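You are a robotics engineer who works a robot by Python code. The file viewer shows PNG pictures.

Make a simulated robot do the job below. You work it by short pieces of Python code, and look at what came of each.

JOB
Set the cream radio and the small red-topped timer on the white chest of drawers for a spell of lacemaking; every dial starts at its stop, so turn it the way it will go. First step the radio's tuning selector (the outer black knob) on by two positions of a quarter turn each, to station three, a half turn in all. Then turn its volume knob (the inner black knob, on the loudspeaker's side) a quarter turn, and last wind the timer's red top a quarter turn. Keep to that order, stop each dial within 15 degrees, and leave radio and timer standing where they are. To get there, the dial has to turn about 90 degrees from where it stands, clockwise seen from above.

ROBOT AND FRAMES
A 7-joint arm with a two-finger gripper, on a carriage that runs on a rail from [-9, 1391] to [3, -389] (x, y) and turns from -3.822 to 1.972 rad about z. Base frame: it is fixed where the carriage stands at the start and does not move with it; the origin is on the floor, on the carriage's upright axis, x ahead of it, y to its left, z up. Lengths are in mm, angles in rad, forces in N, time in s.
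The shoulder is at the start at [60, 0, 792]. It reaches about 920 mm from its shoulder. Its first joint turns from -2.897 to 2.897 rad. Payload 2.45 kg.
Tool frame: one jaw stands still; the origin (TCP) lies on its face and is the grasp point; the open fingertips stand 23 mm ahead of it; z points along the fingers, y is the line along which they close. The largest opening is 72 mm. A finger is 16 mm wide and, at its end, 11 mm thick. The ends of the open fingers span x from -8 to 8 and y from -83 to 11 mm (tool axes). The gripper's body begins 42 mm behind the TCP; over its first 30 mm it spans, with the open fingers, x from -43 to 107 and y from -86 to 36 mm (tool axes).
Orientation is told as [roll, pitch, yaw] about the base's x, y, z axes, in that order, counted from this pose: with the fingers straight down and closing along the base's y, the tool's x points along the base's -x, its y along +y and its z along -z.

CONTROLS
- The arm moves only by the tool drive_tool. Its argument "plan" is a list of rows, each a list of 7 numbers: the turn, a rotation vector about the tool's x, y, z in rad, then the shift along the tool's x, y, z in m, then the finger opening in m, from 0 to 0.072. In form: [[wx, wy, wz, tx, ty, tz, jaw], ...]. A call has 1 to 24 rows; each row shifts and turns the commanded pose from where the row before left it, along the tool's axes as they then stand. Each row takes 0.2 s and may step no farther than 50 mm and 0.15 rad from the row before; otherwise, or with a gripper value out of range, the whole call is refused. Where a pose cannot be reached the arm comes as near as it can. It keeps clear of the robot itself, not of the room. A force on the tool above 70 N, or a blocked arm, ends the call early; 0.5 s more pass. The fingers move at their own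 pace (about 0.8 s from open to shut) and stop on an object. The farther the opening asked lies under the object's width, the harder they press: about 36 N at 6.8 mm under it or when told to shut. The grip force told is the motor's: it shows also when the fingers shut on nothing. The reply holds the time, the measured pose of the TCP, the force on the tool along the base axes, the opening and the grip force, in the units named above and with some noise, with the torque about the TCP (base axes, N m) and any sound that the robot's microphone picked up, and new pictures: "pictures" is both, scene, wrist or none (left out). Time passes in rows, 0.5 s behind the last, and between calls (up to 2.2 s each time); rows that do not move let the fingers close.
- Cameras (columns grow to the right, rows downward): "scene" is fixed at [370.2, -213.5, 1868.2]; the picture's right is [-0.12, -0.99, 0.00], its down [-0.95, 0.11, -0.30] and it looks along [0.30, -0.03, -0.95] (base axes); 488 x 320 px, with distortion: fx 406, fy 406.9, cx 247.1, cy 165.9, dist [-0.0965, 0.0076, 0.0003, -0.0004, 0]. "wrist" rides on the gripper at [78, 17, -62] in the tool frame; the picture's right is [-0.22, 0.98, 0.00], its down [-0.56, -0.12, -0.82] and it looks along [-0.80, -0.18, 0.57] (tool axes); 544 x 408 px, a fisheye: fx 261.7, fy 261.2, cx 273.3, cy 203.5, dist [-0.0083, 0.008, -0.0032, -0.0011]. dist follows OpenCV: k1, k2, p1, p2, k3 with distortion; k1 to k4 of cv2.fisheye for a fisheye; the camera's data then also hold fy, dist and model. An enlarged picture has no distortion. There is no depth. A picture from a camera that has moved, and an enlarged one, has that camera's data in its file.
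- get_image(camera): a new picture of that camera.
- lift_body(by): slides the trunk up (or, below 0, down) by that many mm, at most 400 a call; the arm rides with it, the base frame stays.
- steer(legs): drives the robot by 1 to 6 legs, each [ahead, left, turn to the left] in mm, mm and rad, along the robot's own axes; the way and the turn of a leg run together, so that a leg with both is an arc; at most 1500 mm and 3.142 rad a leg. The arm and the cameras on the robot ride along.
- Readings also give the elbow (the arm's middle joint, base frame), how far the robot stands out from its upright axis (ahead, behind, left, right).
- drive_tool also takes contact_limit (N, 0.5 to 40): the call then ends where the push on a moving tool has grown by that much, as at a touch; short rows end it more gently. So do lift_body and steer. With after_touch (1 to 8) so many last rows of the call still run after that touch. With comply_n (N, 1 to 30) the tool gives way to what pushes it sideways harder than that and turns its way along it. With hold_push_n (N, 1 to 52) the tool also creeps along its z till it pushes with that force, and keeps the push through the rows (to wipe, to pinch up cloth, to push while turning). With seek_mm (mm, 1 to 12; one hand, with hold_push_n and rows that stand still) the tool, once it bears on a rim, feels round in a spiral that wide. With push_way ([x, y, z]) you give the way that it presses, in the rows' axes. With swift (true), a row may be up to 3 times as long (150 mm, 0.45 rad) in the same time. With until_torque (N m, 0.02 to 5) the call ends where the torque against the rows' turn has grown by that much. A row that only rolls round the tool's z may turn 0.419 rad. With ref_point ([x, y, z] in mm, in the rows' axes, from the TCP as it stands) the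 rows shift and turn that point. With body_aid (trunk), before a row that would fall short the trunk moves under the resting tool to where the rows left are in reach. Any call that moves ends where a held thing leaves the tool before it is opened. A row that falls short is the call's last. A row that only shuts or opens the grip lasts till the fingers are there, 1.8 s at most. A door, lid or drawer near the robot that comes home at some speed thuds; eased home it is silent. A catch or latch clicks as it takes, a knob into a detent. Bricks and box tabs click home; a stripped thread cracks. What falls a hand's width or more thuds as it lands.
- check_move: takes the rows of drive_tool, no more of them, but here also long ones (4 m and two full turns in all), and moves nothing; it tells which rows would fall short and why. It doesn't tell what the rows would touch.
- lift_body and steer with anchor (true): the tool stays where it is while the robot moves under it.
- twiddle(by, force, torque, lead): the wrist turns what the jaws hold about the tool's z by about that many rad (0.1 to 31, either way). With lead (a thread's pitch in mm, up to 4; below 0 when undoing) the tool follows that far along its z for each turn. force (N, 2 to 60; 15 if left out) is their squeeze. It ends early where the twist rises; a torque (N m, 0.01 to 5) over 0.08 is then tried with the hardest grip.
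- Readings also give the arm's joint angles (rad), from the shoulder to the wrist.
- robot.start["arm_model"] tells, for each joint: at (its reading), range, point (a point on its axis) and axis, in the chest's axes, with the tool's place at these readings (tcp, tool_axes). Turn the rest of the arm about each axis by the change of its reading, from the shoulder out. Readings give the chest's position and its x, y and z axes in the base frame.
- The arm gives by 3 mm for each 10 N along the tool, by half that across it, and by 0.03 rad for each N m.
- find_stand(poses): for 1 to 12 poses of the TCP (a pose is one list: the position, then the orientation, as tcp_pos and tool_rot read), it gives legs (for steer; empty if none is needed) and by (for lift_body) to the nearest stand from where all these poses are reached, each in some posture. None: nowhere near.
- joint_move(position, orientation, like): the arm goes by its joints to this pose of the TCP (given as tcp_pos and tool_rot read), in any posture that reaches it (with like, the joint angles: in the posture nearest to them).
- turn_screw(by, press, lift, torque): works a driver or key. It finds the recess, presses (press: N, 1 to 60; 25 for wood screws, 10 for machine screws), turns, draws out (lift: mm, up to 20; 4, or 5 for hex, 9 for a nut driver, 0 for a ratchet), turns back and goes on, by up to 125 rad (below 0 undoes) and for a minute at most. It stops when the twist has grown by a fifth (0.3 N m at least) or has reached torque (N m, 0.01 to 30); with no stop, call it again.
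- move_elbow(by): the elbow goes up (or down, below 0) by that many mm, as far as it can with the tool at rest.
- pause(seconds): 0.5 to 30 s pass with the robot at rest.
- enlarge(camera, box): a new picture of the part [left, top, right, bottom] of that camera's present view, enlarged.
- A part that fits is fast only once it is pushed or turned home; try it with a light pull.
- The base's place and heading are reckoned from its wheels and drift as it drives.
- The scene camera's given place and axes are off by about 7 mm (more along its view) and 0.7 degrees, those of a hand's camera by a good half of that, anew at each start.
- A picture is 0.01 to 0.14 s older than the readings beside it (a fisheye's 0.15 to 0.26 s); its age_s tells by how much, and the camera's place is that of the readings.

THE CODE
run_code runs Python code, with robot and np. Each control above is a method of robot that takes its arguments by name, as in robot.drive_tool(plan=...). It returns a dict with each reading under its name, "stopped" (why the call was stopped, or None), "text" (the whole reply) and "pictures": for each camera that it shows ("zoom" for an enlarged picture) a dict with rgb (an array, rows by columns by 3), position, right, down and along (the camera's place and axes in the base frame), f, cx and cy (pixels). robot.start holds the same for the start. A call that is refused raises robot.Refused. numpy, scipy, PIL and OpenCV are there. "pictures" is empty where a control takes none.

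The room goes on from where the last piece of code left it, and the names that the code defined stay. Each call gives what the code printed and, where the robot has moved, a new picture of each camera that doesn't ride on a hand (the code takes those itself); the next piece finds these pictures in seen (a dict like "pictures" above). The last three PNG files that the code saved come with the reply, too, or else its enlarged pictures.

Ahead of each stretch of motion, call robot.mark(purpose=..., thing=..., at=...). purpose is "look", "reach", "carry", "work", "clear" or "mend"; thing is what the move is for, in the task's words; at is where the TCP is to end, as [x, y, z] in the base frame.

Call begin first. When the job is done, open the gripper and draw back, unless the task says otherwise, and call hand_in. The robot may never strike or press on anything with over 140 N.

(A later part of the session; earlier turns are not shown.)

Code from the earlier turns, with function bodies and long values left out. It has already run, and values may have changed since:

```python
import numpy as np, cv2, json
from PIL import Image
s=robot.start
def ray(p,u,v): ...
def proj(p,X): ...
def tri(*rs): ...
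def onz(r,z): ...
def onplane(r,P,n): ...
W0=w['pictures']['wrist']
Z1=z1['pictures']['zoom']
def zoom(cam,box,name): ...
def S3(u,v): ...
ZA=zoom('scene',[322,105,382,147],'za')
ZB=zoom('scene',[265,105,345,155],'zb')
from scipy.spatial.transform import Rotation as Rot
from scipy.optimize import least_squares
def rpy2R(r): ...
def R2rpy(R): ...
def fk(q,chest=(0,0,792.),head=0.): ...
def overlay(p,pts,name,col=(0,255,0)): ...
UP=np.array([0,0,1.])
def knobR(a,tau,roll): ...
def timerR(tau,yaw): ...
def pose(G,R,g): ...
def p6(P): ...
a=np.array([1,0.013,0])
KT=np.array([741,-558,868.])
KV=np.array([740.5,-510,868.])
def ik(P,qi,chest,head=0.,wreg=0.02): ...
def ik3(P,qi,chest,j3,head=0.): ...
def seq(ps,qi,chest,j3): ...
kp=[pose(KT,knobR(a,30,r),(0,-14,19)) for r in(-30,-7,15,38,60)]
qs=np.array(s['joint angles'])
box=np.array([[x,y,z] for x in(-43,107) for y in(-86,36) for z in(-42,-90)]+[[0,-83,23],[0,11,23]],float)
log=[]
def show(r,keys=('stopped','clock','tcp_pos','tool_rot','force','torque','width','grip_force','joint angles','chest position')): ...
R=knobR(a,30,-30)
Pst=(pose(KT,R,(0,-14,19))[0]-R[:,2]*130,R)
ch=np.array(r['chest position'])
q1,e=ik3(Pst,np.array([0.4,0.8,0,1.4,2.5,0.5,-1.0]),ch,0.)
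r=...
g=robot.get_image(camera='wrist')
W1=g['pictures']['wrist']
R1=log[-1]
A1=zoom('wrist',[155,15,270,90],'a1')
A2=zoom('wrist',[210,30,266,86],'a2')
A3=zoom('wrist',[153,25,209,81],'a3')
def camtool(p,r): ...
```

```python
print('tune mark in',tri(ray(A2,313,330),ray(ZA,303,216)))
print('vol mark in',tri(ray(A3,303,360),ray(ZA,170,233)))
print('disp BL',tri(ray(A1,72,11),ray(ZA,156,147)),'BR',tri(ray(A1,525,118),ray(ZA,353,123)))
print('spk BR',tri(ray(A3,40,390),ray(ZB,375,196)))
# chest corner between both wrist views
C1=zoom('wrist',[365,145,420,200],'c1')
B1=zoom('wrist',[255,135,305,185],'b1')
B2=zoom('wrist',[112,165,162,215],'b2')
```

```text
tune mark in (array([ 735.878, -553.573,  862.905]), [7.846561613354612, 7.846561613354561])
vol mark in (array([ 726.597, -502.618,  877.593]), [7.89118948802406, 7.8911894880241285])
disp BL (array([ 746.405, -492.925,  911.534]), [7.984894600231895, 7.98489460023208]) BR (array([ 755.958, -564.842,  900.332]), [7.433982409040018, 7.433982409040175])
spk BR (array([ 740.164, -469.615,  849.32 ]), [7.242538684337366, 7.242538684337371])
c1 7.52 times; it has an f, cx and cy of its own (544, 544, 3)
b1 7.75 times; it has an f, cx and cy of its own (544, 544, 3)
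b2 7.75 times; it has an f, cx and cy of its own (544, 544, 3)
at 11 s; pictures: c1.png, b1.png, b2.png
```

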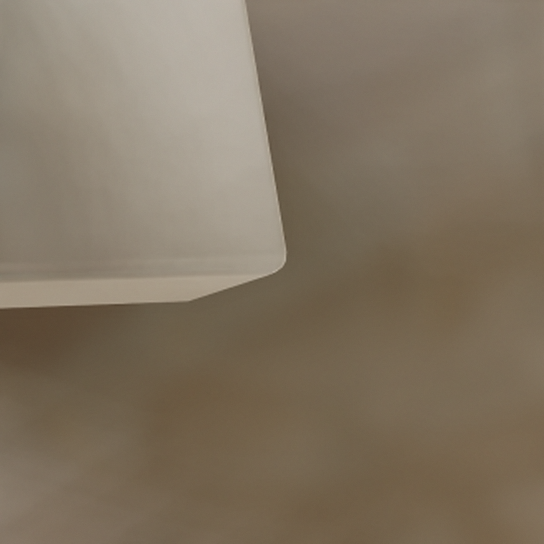

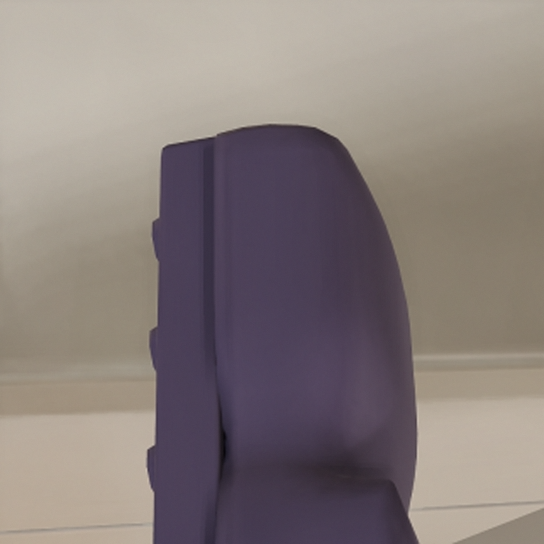

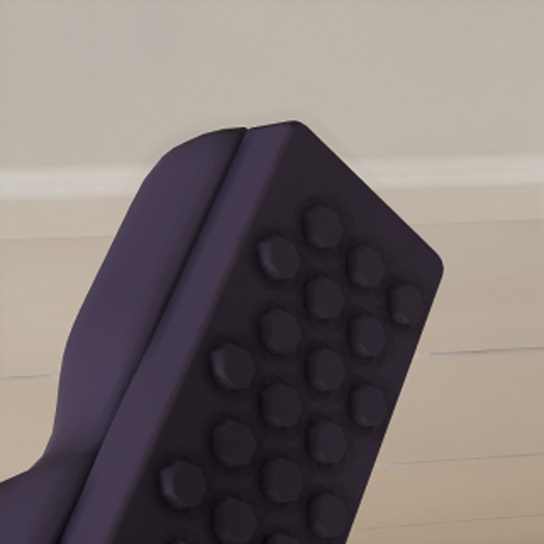

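```python
def cur(r): return np.array(r['tcp_pos'],float),rpy2R(r['tool_rot'])
def rows_through(P0,Ps,jaws):
    rows=[];p,R=P0
    for (p1,R1_),j in zip(Ps,jaws):
        wv=Rot.from_matrix(R.T@R1_).as_rotvec();t=R.T@(p1-p)/1000
        rows.append([float(v) for v in np.r_[wv,t,j/1000]]);p,R=p1,R1_
    return rows
def ease(n):
    u=np.linspace(0,1,n+1)[1:];return 0.5*u+0.5*(u*u*(3-2*u))
def interp(P0,P1,us):
    wv=Rot.from_matrix(P0[1].T@P1[1]).as_rotvec()
    return [(P0[0]+(P1[0]-P0[0])*u,P0[1]@Rot.from_rotvec(wv*u).as_matrix()) for u in us]
KT=np.array([739,-545,868.])
R=knobR(a,30,-30);P2=(pose(KT,R,(0,-17,19))[0]-R[:,2]*62,R)
P0=cur(R1);print(P0[0],P2[0])
robot.mark(purpose='reach',thing="radio's tuning selector",at=[float(v) for v in P2[0]])
rows=rows_through(P0,interp(P0,P2,ease(5)),np.linspace(72,38,6)[1:])
r=robot.drive_tool(plan=rows);show(r);R2=r
W2=robot.get_image(camera='wrist')['pictures']['wrist'];Image.fromarray(W2['rgb']).save('w2.png')
print(camtool(W2,r)[0],proj(W2,KT))
```

```text
[ 611.  -534.5  940.8] [ 668.786 -540.385  911.574]
clock: 12.3
tcp_pos: [669.9, -540.5, 909.5]
tool_rot: [0.852, 0.844, -2.418]
force: [-0.7, -1.4, 0.5]
torque: [0.03, -0.01, -0.01]
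width: 38.3
grip_force: 0.1
joint angles: [0.515, 0.766, -0.061, 1.744, 2.416, 0.641, -0.353]
elbow: [329.6, -369.9, 1227.5]
joints allow a turn about the tool's z of: [4.014, -4.189]
trunk travel left (down, up): [-445.0, 145.0]
robot x, y, heading: [0.4, -215.8, -0.002]
stands out: [694.0, 228.0, 1818.0, 384.0]
chest position: [1.0, -215.8, 962.0]
chest axes: [[1.0, -0.0025, -0.0001], [0.0025, 1.0, 0.0001], [0.0001, -0.0001, 1.0]]
[ 78.538  18.037 -62.823] [247.322  91.596]
at 12 s; pictures: scene, w2.png
```

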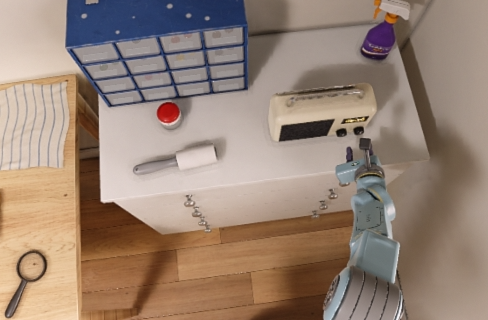

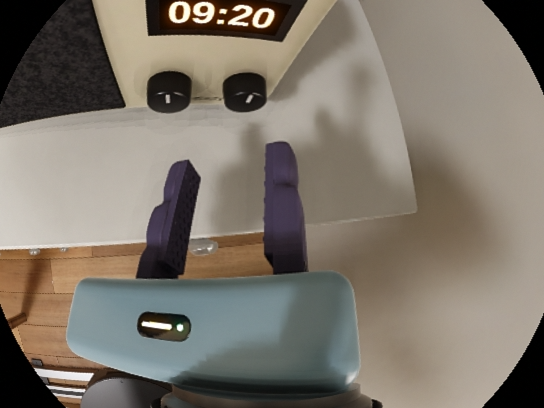

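```python
D1=zoom('wrist',[215,62,275,122],'d1')
D2=zoom('wrist',[140,62,200,122],'d2')
D3=zoom('wrist',[160,150,210,200],'d3')
D4=zoom('wrist',[110,0,310,130],'d4')
Image.fromarray(np.hstack([D1['rgb'],D2['rgb']])).save('d12.png')
Image.fromarray(D3['rgb']).save('d3.png');Image.fromarray(D4['rgb']).save('d4.png')
```

```text
d1 7.10 times; it has an f, cx and cy of its own (544, 544, 3)
d2 6.10 times; it has an f, cx and cy of its own (544, 544, 3)
d3 7.75 times; it has an f, cx and cy of its own (544, 544, 3)
d4 1.79 times; it has an f, cx and cy of its own (544, 544, 3)
at 12 s; pictures: d12.png, d3.png, d4.png
```

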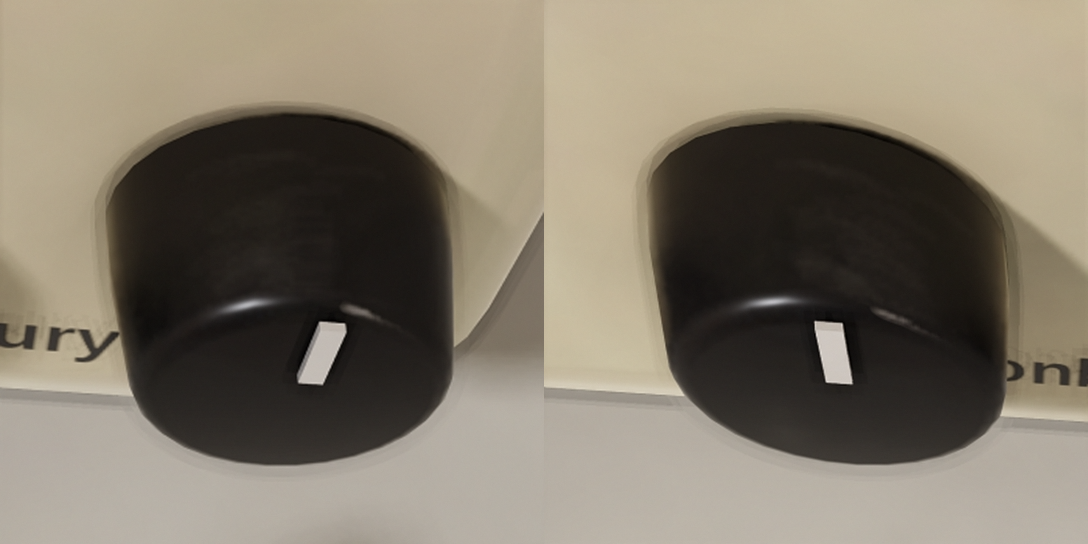

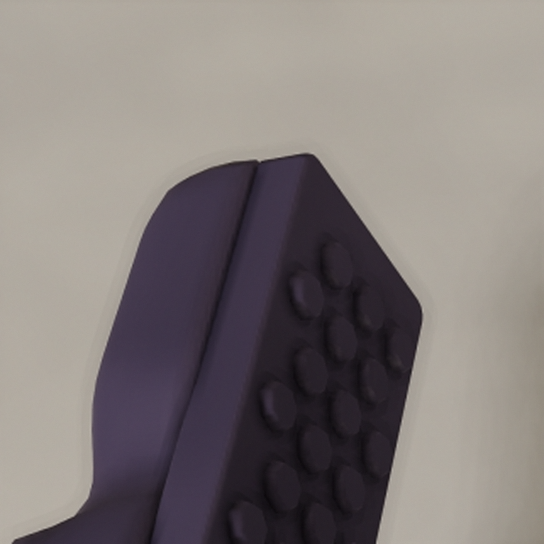

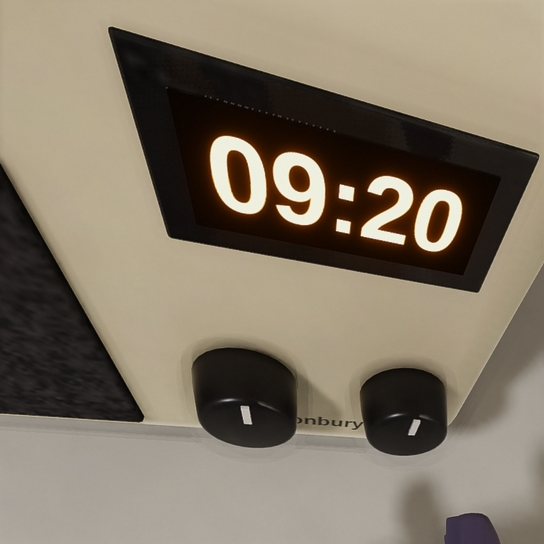

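```python
print('tune mark',tri(ray(A2,313,330),ray(D1,310.5,384)))
print('vol mark',tri(ray(A3,303,360),ray(D2,295.5,383)))
print('disp BL',tri(ray(A1,72,11),ray(D4,170,237)),'BR',tri(ray(A1,525,118),ray(D4,479,292)))
print('spk BR',tri(ray(A3,40,390),ray(D4,144,421)))
# pad corners in the (nominal) tool frame
CT=np.array([78,17.4,-62.2]);RC=np.column_stack([[-0.2168,0.9762,0],[-0.5598,-0.1244,-0.8192],[-0.7997,-0.1777,0.5736]])
def tray(p,u,v):
    q=dict(p);q['position']=CT;q['right'],q['down'],q['along']=RC.T;return ray(q,u,v)
def sh(r_,dy): return r_[0]+np.array([0,dy,0]),r_[1]
print('upper corner',tri(sh(tray(B2,298,120),71.8),sh(tray(D3,313,152),38.2)))
print('lower corner',tri(sh(tray(B2,445,265),71.8),sh(tray(D3,425,314),38.2)))
print('bump',tri(sh(tray(B2,324,227),71.8),sh(tray(D3,339,264),38.2)),tri(sh(tray(B2,324,297),71.8),sh(tray(D3,342,339),38.2)))
o,d=tray(B1,163,146);print('fixed corner',[o+d*(z-o[2])/d[2] for z in(18,20,23)])
def outline(p,seed,thr=70):
    g=cv2.GaussianBlur(p['rgb'].astype(np.float32).mean(2),(0,0),1.0)
    mk=(g<thr).astype(np.uint8);mk=cv2.morphologyEx(mk,cv2.MORPH_OPEN,np.ones((7,7),np.uint8))
    n_,lab=cv2.connectedComponents(mk);mk=(lab==lab[seed[1],seed[0]]).astype(np.uint8)
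    c=max(cv2.findContours(mk,cv2.RETR_EXTERNAL,cv2.CHAIN_APPROX_NONE)[0],key=len)[:,0,:].astype(float)
    return c[::8]
oT=[(A2,outline(A2,(280,200),85)),(D1,outline(D1,(280,200),85))]
oV=[(A3,outline(A3,(280,230),85)),(D2,outline(D2,(280,200),85))]
c=oT[0][1];oT[0]=(A2,c[~((c[:,1]>392)&(c[:,0]<320))])
def kpts(C,yaw,r0,r1,h,fl=1.5):
    ax=np.array([np.cos(yaw),np.sin(yaw),0]);e1=np.cross(UP,ax);th=np.linspace(0,2*np.pi,90,endpoint=False)
    ring=np.cos(th)[:,None]*e1+np.sin(th)[:,None]*UP
    prof=[(r0,0)]+[(r1-fl+fl*np.cos(u),h-fl+fl*np.sin(u)) for u in np.linspace(0,np.pi/2,4)]
    return np.vstack([C-ax*hh+ring*rr for rr,hh in prof])
def projn(p,X):
    d=X-p['position'];z=d@p['along'];return np.column_stack([p['cx']+p['f']*(d@p['right'])/z,p['cy']+p['f']*(d@p['down'])/z])
from scipy.spatial import ConvexHull
def silres(p,c,X):
    E=ConvexHull(projn(p,X)).equations;return (c@E[:,:2].T+E[:,2]).max(1)
def fitk(x):
    C=x[:3];yaw,r0,r1,h,sp=x[3:8];C2=C+sp*np.array([-np.sin(yaw),np.cos(yaw),0])
    return np.concatenate([silres(p,c,kpts(C,yaw,r0,r1,h)) for p,c in oT]+[silres(p,c,kpts(C2,yaw,r0,r1,h)) for p,c in oV])
f=least_squares(fitk,[748,-545,868,0,14,13,15,48],loss='soft_l1',x_scale=[1,1,1,.01,1,1,1,1]);print(f.x,np.median(np.abs(f.fun)),np.percentile(np.abs(f.fun),90))
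```

```text
tune mark (array([ 737.389, -547.776,  856.505]), [0.4195604077459657, 0.4195604077461128])
vol mark (array([ 737.589, -496.542,  855.05 ]), [0.13084596872718535, 0.13084596872712229])
disp BL (array([ 759.287, -484.94 ,  894.39 ]), [0.014093824801928952, 0.014093824801766233]) BR (array([ 756.524, -558.287,  898.296]), [0.6133771172696844, 0.6133771172698472])
spk BR (array([ 754.622, -460.35 ,  820.264]), [0.0714825368334102, 0.07148253683327123])
upper corner (array([-0.61 , -5.246, 27.671]), [0.13040527483998152, 0.1304052748399784])
lower corner (array([-16.006,  -5.169,  27.564]), [0.0236528077744614, 0.023652807774454464])
bump (array([-5.059, -4.708, 22.234]), [0.14104407706651723, 0.1410440770665282]) (array([-7.221, -4.803, 18.074]), [0.07685737375321414, 0.07685737375320999])
fixed corner [array([ 8.347, -0.986, 18.   ]), array([ 6.61 , -1.444, 20.   ]), array([ 4.005, -2.132, 23.   ])]
[ 756.548 -548.212  849.656    0.015   15.343   14.482   16.263   51.722] 1.7345842853885927 5.208009664671522
at 12 s; pictures: none, as the robot has not moved
```

```python
def pert(p,dp,dr):
    q=dict(p);Q=Rot.from_rotvec(dr).as_matrix();q['position']=p['position']+dp
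    for k in('right','down','along'): q[k]=Q@p[k]
    return q
def orth(p):
    q=dict(p);M=np.column_stack([p['right'],p['down'],p['along']]);U,_,V=np.linalg.svd(M);q['right'],q['down'],q['along']=(U@V).T;return q
for p in(W1,A1,A2,A3,W2,D1,D2,D4): print(p['position'],p['along'],p['f'],p['cx'],p['cy'])
PP=[((A2,313,330),(D1,310.5,384)),((A3,303,360),(D2,295.5,383)),((A1,72,11),(D4,170,237)),((A1,525,118),(D4,479,292)),((A3,40,390),(D4,144,421))]
def fitk2(x):
    dp,dr=x[8:11],x[11:14]
    C=x[:3];yaw,r0,r1,h,sp=x[3:8];C2=C+sp*np.array([-np.sin(yaw),np.cos(yaw),0])
    res=[silres(*oT[0],kpts(C,yaw,r0,r1,h)),silres(*oV[0],kpts(C2,yaw,r0,r1,h)),
         silres(pert(D1,dp,dr),oT[1][1],kpts(C,yaw,r0,r1,h)),silres(pert(D2,dp,dr),oV[1][1],kpts(C2,yaw,r0,r1,h))]
    res=[v/3 for v in res]
    for (pa,u,v),(pb,u2,v2) in PP:
        res.append(np.array(tri(ray(pa,u,v),ray(pert(pb,dp,dr),u2,v2))[1][:1])/0.1)
    return np.concatenate(res+[dp/1.0,dr/0.004])
f2=least_squares(fitk2,np.r_[f.x,np.zeros(6)],loss='soft_l1',x_scale=[1,1,1,.01,1,1,1,1,1,1,1,.003,.003,.003]);print(f2.x,np.median(np.abs(f2.fun))*3,np.percentile(np.abs(f2.fun),90)*3)
ims=[]
x=f2.x;C=x[:3];C2=C+x[7]*np.array([-np.sin(x[3]),np.cos(x[3]),0])
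for p,c,CC in((A2,oT[0][1],C),(A3,oV[0][1],C2),(pert(D1,x[8:11],x[11:14]),oT[1][1],C),(pert(D2,x[8:11],x[11:14]),oV[1][1],C2)):
    im=p['rgb'].copy()
    for u in projn(p,kpts(CC,*x[3:7])): cv2.circle(im,(int(round(u[0])),int(round(u[1]))),1,(0,255,0),-1)
    for u in c: cv2.circle(im,(int(u[0]),int(u[1])),1,(255,0,0),-1)
    ims.append(im)
Image.fromarray(np.vstack([np.hstack(ims[:2]),np.hstack(ims[2:])])).save('fit.png')
SZ=zoom('scene',[325,112,395,182],'sz')
```

```text
[ 595.4 -500.7 1033.7] [ 0.105 -0.333 -0.937] 261.7 273.3 203.5
[ 595.4 -500.7 1033.7] [ 0.105 -0.333 -0.937] 912.3 556.1 928.0
[ 595.4 -500.7 1033.7] [ 0.105 -0.333 -0.937] 1691.2 545.5 1362.4
[ 595.4 -500.7 1033.7] [ 0.105 -0.333 -0.937] 1428.6 898.9 1286.1
[ 654.8 -506.6 1004.7] [ 0.099 -0.332 -0.938] 261.7 273.3 203.5
[ 654.8 -506.6 1004.7] [ 0.099 -0.332 -0.938] 1859.1 500.5 1143.7
[ 654.8 -506.6 1004.7] [ 0.099 -0.332 -0.938] 1596.7 1015.0 1074.2
[ 654.8 -506.6 1004.7] [ 0.099 -0.332 -0.938] 469.0 459.2 626.9
[ 752.008 -546.223  854.721    0.016   14.816   13.902   15.666   49.77
   -0.698    0.496   -1.318   -0.      -0.001    0.   ] 1.0446336921992305 2.8319587846732786
sz 4.53 times; it has an f, cx and cy of its own (321, 488, 3)
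at 12 s; pictures: fit.png, sz.png
```

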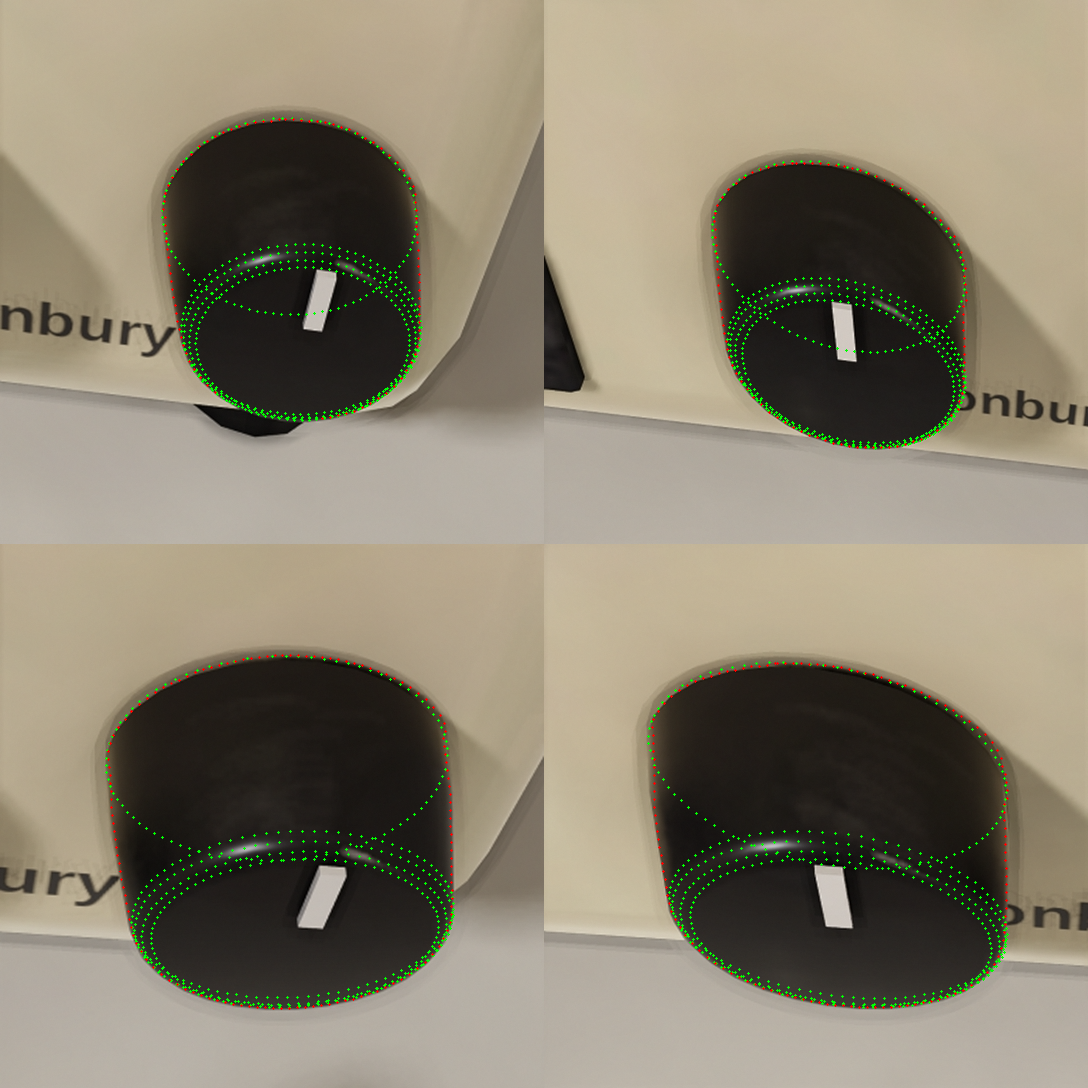

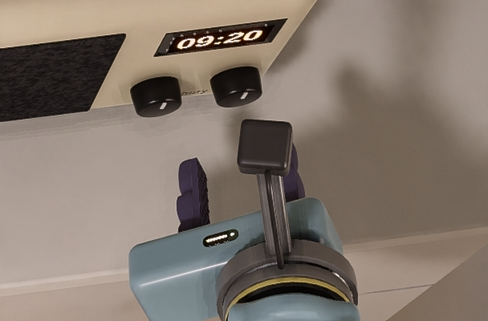

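```python
a=np.array([1,0.015,0]);a/=np.linalg.norm(a)
KT=np.array([738.9,-544.1,869.2])
R=knobR(a,30,-30);P3=pose(KT-a*3,R,(0,-18,19))
P0=cur(R2);P0=(P0[0]*0.5+0.5*P2[0],P0[1])
robot.mark(purpose='reach',thing="radio's tuning selector",at=[float(v) for v in P3[0]])
rows=rows_through(P0,interp(P0,P3,ease(6)),[38]*6)
r=robot.drive_tool(plan=rows,contact_limit=4);show(r);R3=r;print('aim',P3[0],R2rpy(P3[1]))
W3=robot.get_image(camera='wrist')['pictures']['wrist'];Image.fromarray(W3['rgb']).save('w3.png')
print(camtool(W3,r)[0],proj(W3,KT))
E1=zoom('wrist',[170,105,310,225],'e1')
```

```text
clock: 15.5
tcp_pos: [718.3, -554.5, 886.8]
tool_rot: [0.852, 0.844, -2.418]
force: [0.3, 0.5, -0.2]
torque: [-0.02, 0.01, 0.0]
width: 38.3
grip_force: 0.0
joint angles: [0.513, 0.894, -0.031, 1.534, 2.417, 0.541, -0.286]
elbow: [357.2, -382.6, 1187.9]
joints allow a turn about the tool's z of: [4.014, -4.363]
trunk travel left (down, up): [-445.0, 145.0]
robot x, y, heading: [0.5, -215.8, -0.002]
stands out: [743.0, 228.0, 1818.0, 384.0]
chest position: [0.8, -215.8, 961.9]
chest axes: [[1.0, -0.0025, 0.0], [0.0025, 1.0, 0.0], [0.0, 0.0, 1.0]]
stopped in row 6: the force on the tool changed by as much as was asked; the commanded pose now lies on the row's line, as far along as the tool got
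aim [ 719.61  -555.229  886.427] [ 0.857  0.848 -2.413]
[ 78.589  19.133 -61.255] [231.902 156.86 ]
e1 3.53 times; it has an f, cx and cy of its own (544, 544, 3)
at 15 s; pictures: scene, w3.png, e1.png
```

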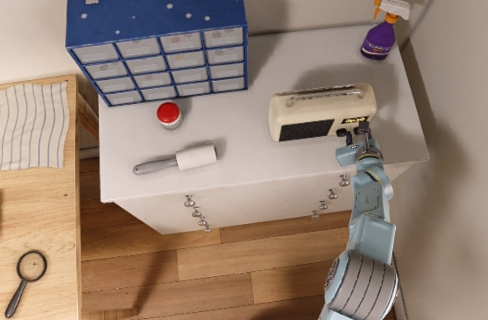

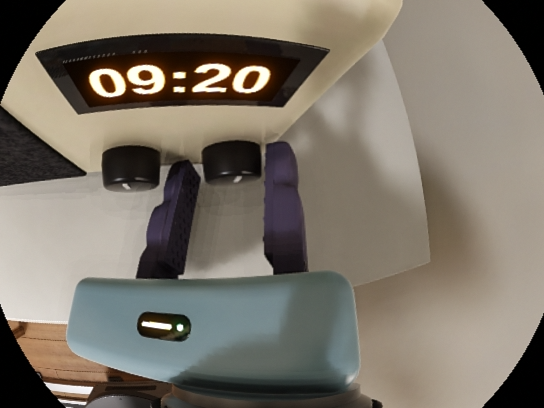

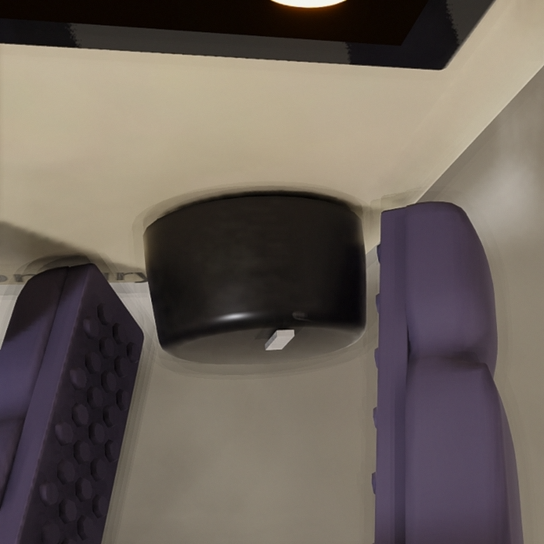

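```python
E2=zoom('wrist',[90,130,175,205],'e2')
E3=zoom('wrist',[195,125,280,200],'e3')
SZ2=zoom('scene',[260,70,390,160],'sz2')
d_=np.abs(SZ2['rgb'].astype(int)-Z1['rgb'].astype(int)).sum(2)
Image.fromarray(np.hstack([SZ2['rgb'],np.repeat(np.clip(d_,0,255).astype(np.uint8)[:,:,None],3,2)])).save('sz2.png')
```

```text
e2 4.31 times; it has an f, cx and cy of its own (544, 544, 3)
e3 6.01 times; it has an f, cx and cy of its own (544, 544, 3)
sz2 3.50 times; it has an f, cx and cy of its own (321, 488, 3)
at 15 s; pictures: e2.png, e3.png, sz2.png
```

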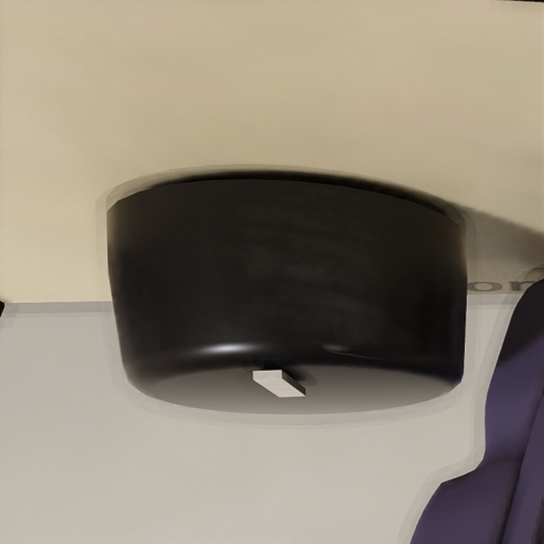

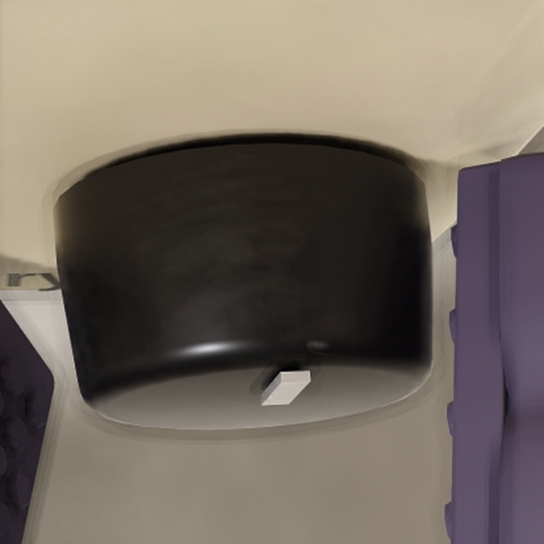

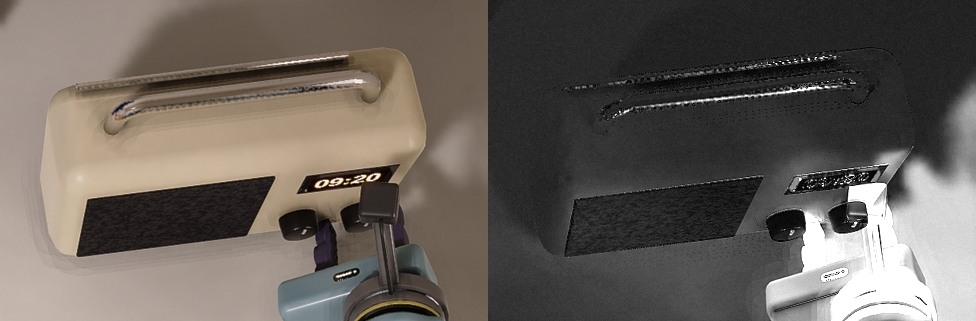

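```python
oT3=np.array([(56,200),(57,250),(66,320),(76,385),(90,410),(130,423),(200,429),(260,428),(330,419),(390,401),(425,380),(431,360),(431,290),(429,230),(425,185),(400,166),(350,149),(280,143),(200,147),(130,162),(80,182)],float)
oV3=np.array([(108,215),(111,280),(120,350),(128,382),(160,400),(220,410),(290,414),(360,412),(420,401),(455,387),(465,340),(467,280),(464,232),(430,210),(370,190),(290,180),(220,179),(160,189),(125,201)],float)
G3=zoom('wrist',[30,20,340,200],'g3')
def fitk3(x):
    dp,dr=x[8:11],x[11:14];dp3,dr3=x[14:17],x[17:20];dp1=x[20:23]
    C=x[:3];yaw,r0,r1,h,sp=x[3:8];C2=C+sp*np.array([-np.sin(yaw),np.cos(yaw),0]);z3=np.zeros(3)
    k1=kpts(C,yaw,r0,r1,h);k2=kpts(C2,yaw,r0,r1,h)
    res=[silres(pert(A2,dp1,z3),oT[0][1],k1)/3,silres(pert(A3,dp1,z3),oV[0][1],k2)/3,
         silres(pert(D1,dp,dr),oT[1][1],k1)/3,silres(pert(D2,dp,dr),oV[1][1],k2)/3,
         silres(pert(E3,dp3,dr3),oT3,k1)/2,silres(pert(E2,dp3,dr3),oV3,k2)/2]
    for (pa,u,v),(pb,u2,v2) in PP:
        res.append(np.array(tri(ray(pert(pa,dp1,z3),u,v),ray(pert(pb,dp,dr),u2,v2))[1][:1])/0.1)
    res.append(np.array(tri(ray(pert(A2,dp1,z3),313,330),ray(pert(D1,dp,dr),310.5,384),ray(pert(E3,dp3,dr3),275,404))[1])/0.1)
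    res.append(np.array(tri(ray(pert(A3,dp1,z3),303,360),ray(pert(D2,dp,dr),295.5,383),ray(pert(E2,dp3,dr3),291,397))[1])/0.1)
    return np.concatenate(res+[dp/.7,dr/0.004,dp3/.7,dr3/0.004,dp1/.7])
f3=least_squares(fitk3,np.r_[f2.x,np.zeros(9)],loss='soft_l1',x_scale=[1,1,1,.01,1,1,1,1,1,1,1,.003,.003,.003,1,1,1,.003,.003,.003,1,1,1]);print(f3.x,np.median(np.abs(f3.fun))*3,np.percentile(np.abs(f3.fun),90)*3)
x=f3.x;cam=pert(W3,x[14:17],x[17:20]);Mc=np.column_stack([cam['right'],cam['down'],cam['along']])
def totool(X): return CT+RC@(Mc.T@(X-cam['position']))
OFF=np.array([8.3,4.2,-4.6]);ax=np.array([np.cos(x[3]),np.sin(x[3]),0])
print('base in tool',totool(x[:3])+OFF,'front',totool(x[:3]-ax*x[6])+OFF,'axis',RC@Mc.T@ax)
```

```text
g3 0.84 times; it has an f, cx and cy of its own (544, 544, 3)
[ 743.006 -543.967  865.904    0.016   13.91    13.072   14.672   46.66
   -3.572    0.283    0.56    -0.      -0.002    0.       0.191    0.188
   -0.784    0.002   -0.001    0.001    0.721   -0.575    0.086] 1.1005306254778873 2.885839889920187
base in tool [  8.988 -15.752  21.853] front [  1.628 -15.764   9.161] axis [0.502 0.001 0.865]
at 15 s; pictures: g3.png
```

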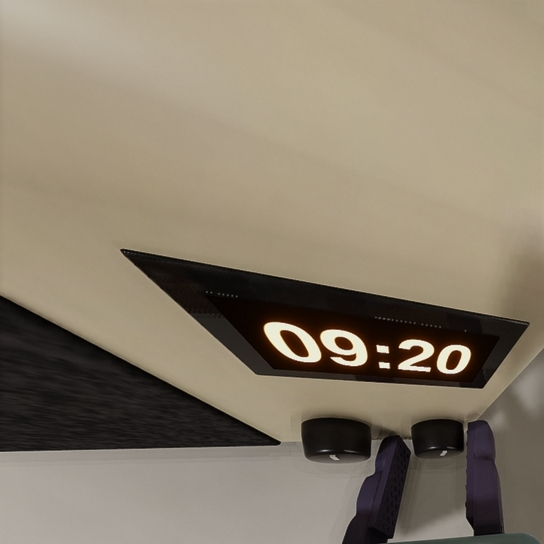

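```python
D3b=zoom('wrist',[160,150,210,200],'d3b')
Image.fromarray(np.hstack([D3['rgb'],D3b['rgb']])).save('d3c.png')
print(W2['age_s'],D3['age_s'],W3['age_s'],D3b['age_s'],D3b['position'],W3['position'])
for r_ in(R1,R2,R3):
    p,Rr,_=fk(np.array(r_['joint angles']),np.array(r_['chest position']),0.0025);print(p,r_['tcp_pos'],R2rpy(Rr),r_['tool_rot'])
```

```text
d3b 7.75 times; it has an f, cx and cy of its own (544, 544, 3)
0.198 0.198 0.21 0.21 [ 704.6 -521.9  981.9] [ 704.6 -521.9  981.9]
[ 611.993 -530.837  939.878] [611.0, -534.5, 940.8] [ 0.86   0.852 -2.407] [0.86, 0.852, -2.41]
[ 670.423 -537.758  910.251] [669.9, -540.5, 909.5] [ 0.854  0.847 -2.412] [0.852, 0.844, -2.418]
[ 720.367 -551.861  887.153] [718.3, -554.5, 886.8] [ 0.853  0.847 -2.412] [0.852, 0.844, -2.418]
at 15 s; pictures: d3b.png, d3c.png
```

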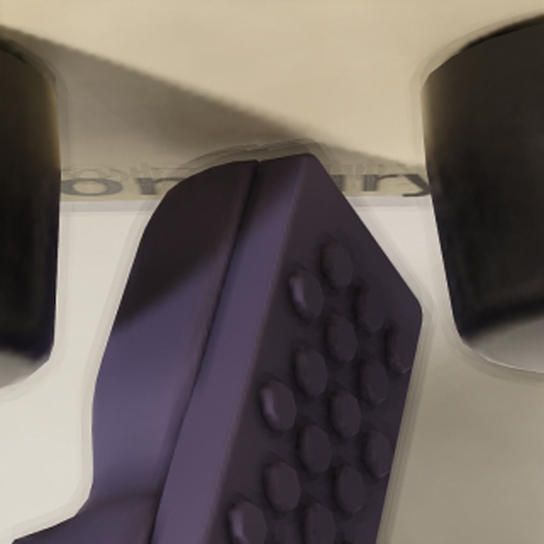

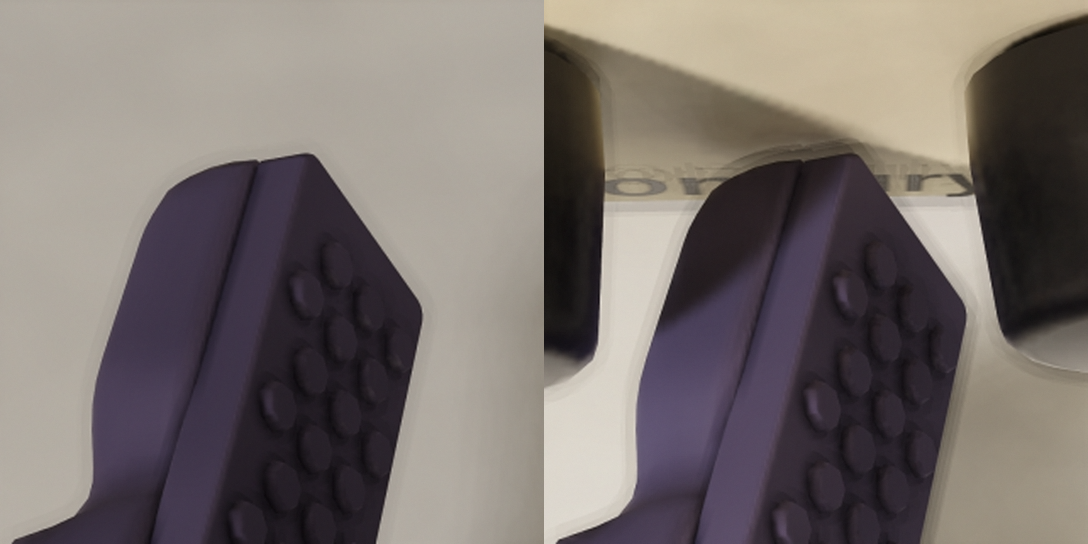

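```python
axT=np.array([0.502,0,0.865]);upT=np.array([0.865,0,-0.502])
dv=-1.8*axT+4.3*upT+np.array([0,-2.7,0])
P0=cur(R3)
robot.mark(purpose='reach',thing="radio's tuning selector",at=[float(v) for v in P0[0]+P0[1]@dv])
h_=list(dv/2000)
r=robot.drive_tool(plan=[[0,0,0]+h_+[0.035],[0,0,0]+h_+[0.031],[0,0,0,0,0,0,0.0235],[0,0,0,0,0,0,0.0235],[0,0,0,0,0,0,0.0235]]);show(r);R4=r
W4=robot.get_image(camera='wrist')['pictures']['wrist']
H1=zoom('wrist',[170,105,310,225],'h1')
H2=zoom('wrist',[90,130,175,205],'h2')
```

```text
clock: 17.1
tcp_pos: [715.4, -552.1, 887.6]
tool_rot: [0.863, 0.853, -2.412]
force: [-0.3, -0.8, -0.2]
mean force: [-0.25, -1.63, 0.15]
torque: [0.06, 0.05, 0.06]
width: 26.8
grip_force: 17.5
joint angles: [0.499, 0.883, -0.045, 1.559, 2.436, 0.565, -0.305]
elbow: [357.2, -379.9, 1189.6]
joints allow a turn about the tool's z of: [3.84, -4.189]
trunk travel left (down, up): [-445.0, 145.0]
robot x, y, heading: [0.5, -215.7, -0.002]
stands out: [740.0, 228.0, 1818.0, 384.0]
chest position: [0.8, -215.8, 961.9]
chest axes: [[1.0, -0.0024, 0.0], [0.0024, 1.0, 0.0001], [0.0, -0.0001, 1.0]]
h1 3.53 times; it has an f, cx and cy of its own (544, 544, 3)
h2 4.31 times; it has an f, cx and cy of its own (544, 544, 3)
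at 17 s; pictures: scene, h1.png, h2.png
```

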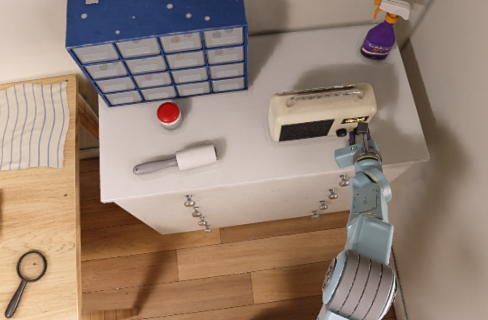

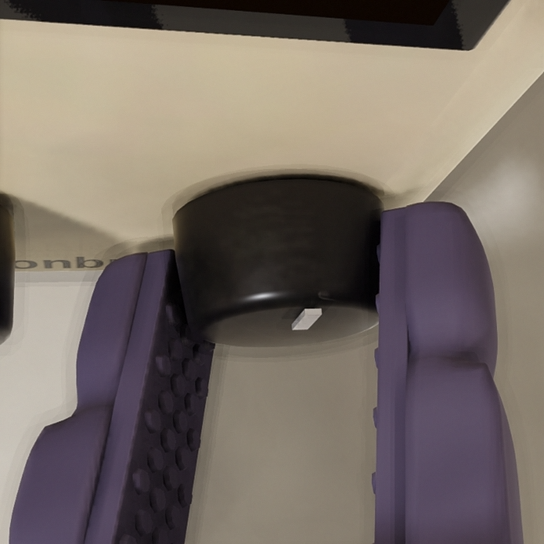

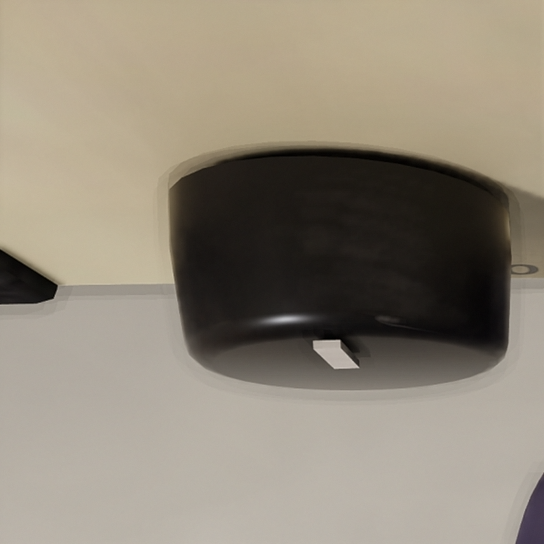

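```python
def tcam(p):
    q=dict(p);q['position']=CT+OFF;q['right'],q['down'],q['along']=RC.T;return q
def kpts2(C,ax,r0=14.0,r1=13.15,h=14.8,fl=1.5):
    e1=np.cross(ax,[0,1.,0]);e1/=np.linalg.norm(e1);e2=np.cross(ax,e1);th=np.linspace(0,2*np.pi,90,endpoint=False)
    ring=np.cos(th)[:,None]*e1+np.sin(th)[:,None]*e2
    prof=[(r0,0)]+[(r1-fl+fl*np.cos(u),h-fl+fl*np.sin(u)) for u in np.linspace(0,np.pi/2,4)]
    return np.vstack([C-ax*hh+ring*rr for rr,hh in prof])
oT4=np.array([(174,217),(178,270),(187,322),(200,338),(240,346),(290,346),(340,338),(372,326),(375,200),(345,185),(290,180),(240,186),(200,201)],float)
oV4=np.array([(169,192),(171,250),(182,320),(192,358),(230,378),(290,388),(350,390),(420,386),(480,372),(506,350),(511,280),(510,212),(480,190),(420,166),(340,156),(270,158),(200,173)],float)
def fitT(obs,x0,sp=47.0):
    def f_(x):
        ax=np.array([np.sin(x[3]),x[4],np.cos(x[3])]);ax/=np.linalg.norm(ax)
        l=np.array([0,-1.,0]);l-=ax*(l@ax);l/=np.linalg.norm(l);l=Rot.from_rotvec(ax*x[5]).apply(l)
        return np.concatenate([silres(tcam(p),c,kpts2(x[:3]+l*sp*k,ax)) for p,c,k in obs]+[(x[3:6]-np.array(x0[3:6]))/0.01])
    f=least_squares(f_,x0,loss='soft_l1',x_scale=[1,1,1,.01,.01,.01]);x=f.x
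    print('base',x[:3],'u',x[:3]@upT,'s',x[:3]@axT,'ang',np.degrees(x[3:]),'res',np.median(np.abs(f.fun)),np.percentile(np.abs(f.fun),90));return x
x3=fitT([(E3,oT3,0),(E2,oV3,1)],[9,-15,22,np.radians(30),0,np.radians(30)])
x4=fitT([(H1,oT4,0),(H2,oV4,1)],[9,-15,22,np.radians(30),0,np.radians(30)])
print('3-pt finger',tri(sh(tray(B2,298,120),71.8),sh(tray(D3,313,152),38.25),sh(tray(H1,171,249),26.8)))
SZ3=zoom('scene',[260,70,390,160],'sz3')
d_=np.abs(SZ3['rgb'].astype(int)-Z1['rgb'].astype(int)).sum(2)
Image.fromarray(np.hstack([SZ3['rgb'],np.repeat(np.clip(d_,0,255).astype(np.uint8)[:,:,None],3,2)])).save('sz3.png')
```

```text
base [  8.496 -15.972  22.405] u -3.8980062092462293 s 23.645583955566174 ang [30.066  0.117 29.542] res 1.0451652112744796 2.397786131245722
base [  6.203 -13.868  27.065] u -8.220950831940755 s 26.52559328832155 ang [29.933 -0.328 30.751] res 0.8326451429276176 2.824759495591684
3-pt finger (array([-0.823, -5.516, 28.002]), [0.19039394910634347, 0.12960277680325577, 0.1390426060934492])
sz3 3.50 times; it has an f, cx and cy of its own (321, 488, 3)
at 17 s; pictures: sz3.png
```

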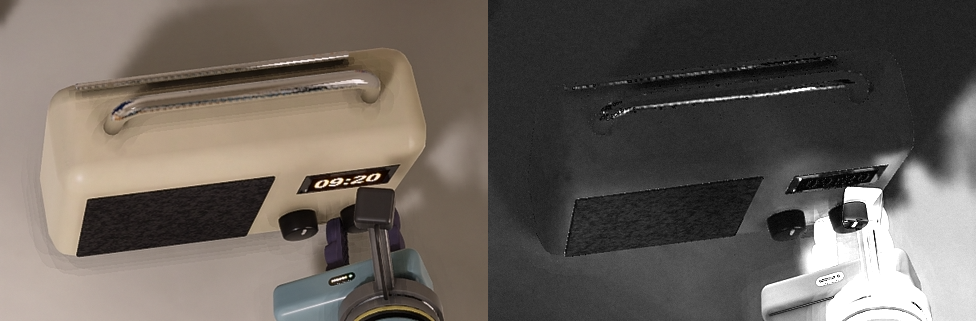

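```python
def turn_rows(ax,ref,steps,jaw,explicit=False):
    rows=[]
    for d in steps:
        wv=np.array(ax)*d
        t=(np.array(ref)-Rot.from_rotvec(wv).apply(ref))/1000 if explicit else np.zeros(3)
        rows.append([float(v) for v in np.r_[wv,t,jaw/1000]])
    return rows
axT=np.array([0.5,0,0.866]);upT=np.array([0.866,0,-0.5])
ref=-8.2*upT+19*axT+np.array([0,-13.4,0])
st=np.array([.015,.02,.025,.035,.05,.07,.09]+[.11]*10+[.08,.05,.03]);st*=np.radians(90)/st.sum();print(st)
ck=robot.check_move(plan=turn_rows(axT,ref,st,23.5,True));print(ck['text'])
```

```text
[0.015 0.02  0.025 0.035 0.05  0.07  0.09  0.11  0.11  0.11  0.11  0.11
 0.11  0.11  0.11  0.11  0.11  0.08  0.05  0.03 ]
every row is in reach
at 17 s; pictures: scene
```

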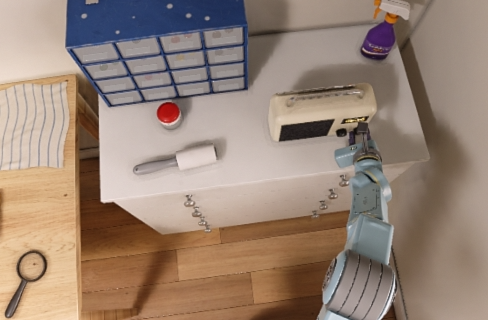

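```python
P0=cur(R4);Rq=Rot.from_rotvec(axT*np.pi/2).as_matrix();end=P0[0]+P0[1]@(ref-Rq@ref)
robot.mark(purpose='work',thing="radio's tuning selector",at=[float(v) for v in end])
r=robot.drive_tool(plan=turn_rows(axT,ref,list(st)+[0,0],23.5),ref_point=[float(v) for v in ref],until_torque=0.3);show(r);R5=r
print('turned',np.degrees(Rot.from_matrix(P0[1].T@cur(r)[1]).as_rotvec()),'aim',end)
W5=robot.get_image(camera='wrist')['pictures']['wrist'];Image.fromarray(W5['rgb']).save('w5.png')
I1=zoom('wrist',[170,105,310,225],'i1')
SZ4=zoom('scene',[260,70,390,160],'sz4')
```

```text
clock: 21.7
tcp_pos: [716.4, -555.1, 867.2]
tool_rot: [-1.293, 0.451, 2.17]
force: [0.7, 0.5, 0.8]
mean force: [-0.6, 0.39, 1.16]
torque: [0.0, -0.12, 0.08]
width: 26.8
grip_force: 16.2
joint angles: [0.902, 1.175, 0.424, 1.161, 1.035, 1.028, 1.737]
elbow: [312.8, -511.0, 1084.9]
joints allow a turn about the tool's z of: [1.396, -5.934]
trunk travel left (down, up): [-445.0, 145.0]
robot x, y, heading: [0.5, -215.8, -0.002]
stands out: [740.0, 228.0, 1818.0, 486.0]
chest position: [0.7, -215.7, 961.9]
chest axes: [[1.0, -0.0025, 0.0001], [0.0025, 1.0, -0.0001], [-0.0001, 0.0001, 1.0]]
heard: click
turned [44.996 -0.149 77.858] aim [ 715.606 -558.389  866.293]
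i1 3.53 times; it has an f, cx and cy of its own (544, 544, 3)
sz4 3.50 times; it has an f, cx and cy of its own (321, 488, 3)
at 22 s; pictures: scene, w5.png, i1.png, sz4.png
```

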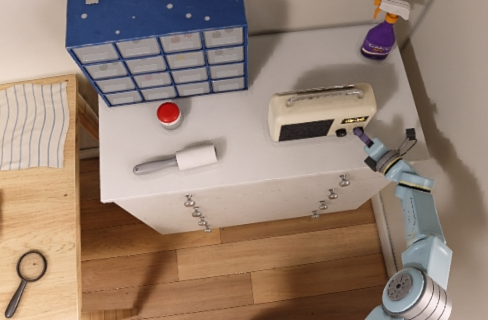

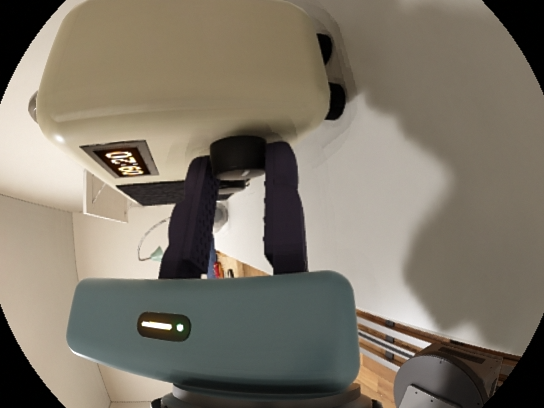

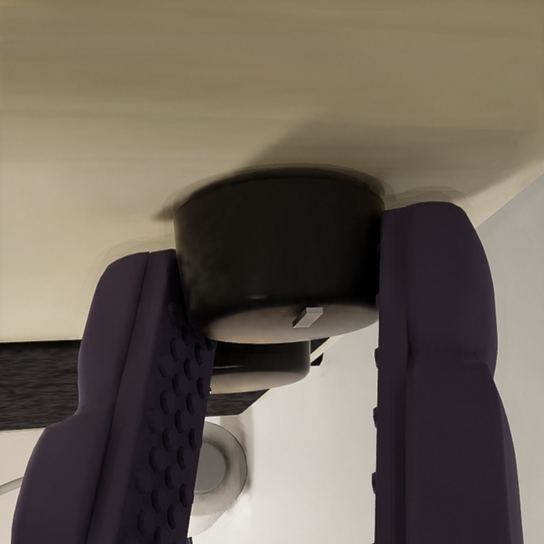

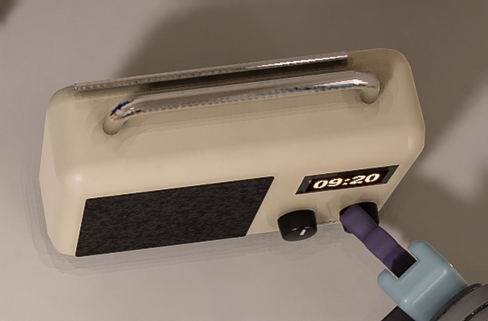

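```python
robot.mark(purpose='reach',thing="radio's tuning selector",at=[float(v) for v in cur(R4)[0]])
ref=-8.6*upT+19*axT+np.array([0,-13.4,0])
refo=ref+np.array([0,-3.2,0])
sb=np.array([.05,.1]+[.14]*9+[.1,.06]);sb*=-np.radians(90)/sb.sum()
rows=[[0,0,0,0,0,0,.0335],[0,0,0,0,.0032,0,.0335]]+turn_rows(axT,refo,sb,33.5,True)+[[0,0,0,0,-.003,0,.0335],[0,0,0,0,0,0,.0335],[0,0,0,0,0,0,.0235],[0,0,0,0,0,0,.0235],[0,0,0,0,0,0,.0235]]
print(robot.check_move(plan=rows)['text'])
r=robot.drive_tool(plan=rows);show(r);R6=r
J1=zoom('wrist',[170,105,310,225],'j1')
J2=zoom('wrist',[90,130,175,205],'j2')
SZ5=zoom('scene',[260,70,390,160],'sz5')
```

```text
every row is in reach
clock: 27.2
tcp_pos: [716.5, -549.4, 890.8]
tool_rot: [0.861, 0.845, -2.417]
force: [-0.3, 1.5, 3.0]
mean force: [0.26, -0.04, 0.29]
torque: [0.03, -0.04, 0.0]
width: 26.8
grip_force: 17.5
joint angles: [0.478, 0.881, -0.072, 1.56, 2.438, 0.564, -0.291]
elbow: [360.0, -374.7, 1188.6]
joints allow a turn about the tool's z of: [3.84, -4.189]
trunk travel left (down, up): [-445.0, 145.0]
robot x, y, heading: [0.4, -215.7, -0.002]
stands out: [740.0, 228.0, 1818.0, 384.0]
chest position: [1.3, -216.0, 962.8]
chest axes: [[1.0, -0.0024, 0.0002], [0.0024, 1.0, -0.0002], [-0.0002, 0.0002, 1.0]]
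j1 3.53 times; it has an f, cx and cy of its own (544, 544, 3)
j2 4.31 times; it has an f, cx and cy of its own (544, 544, 3)
sz5 3.50 times; it has an f, cx and cy of its own (321, 488, 3)
at 27 s; pictures: scene, j1.png, j2.png, sz5.png
```

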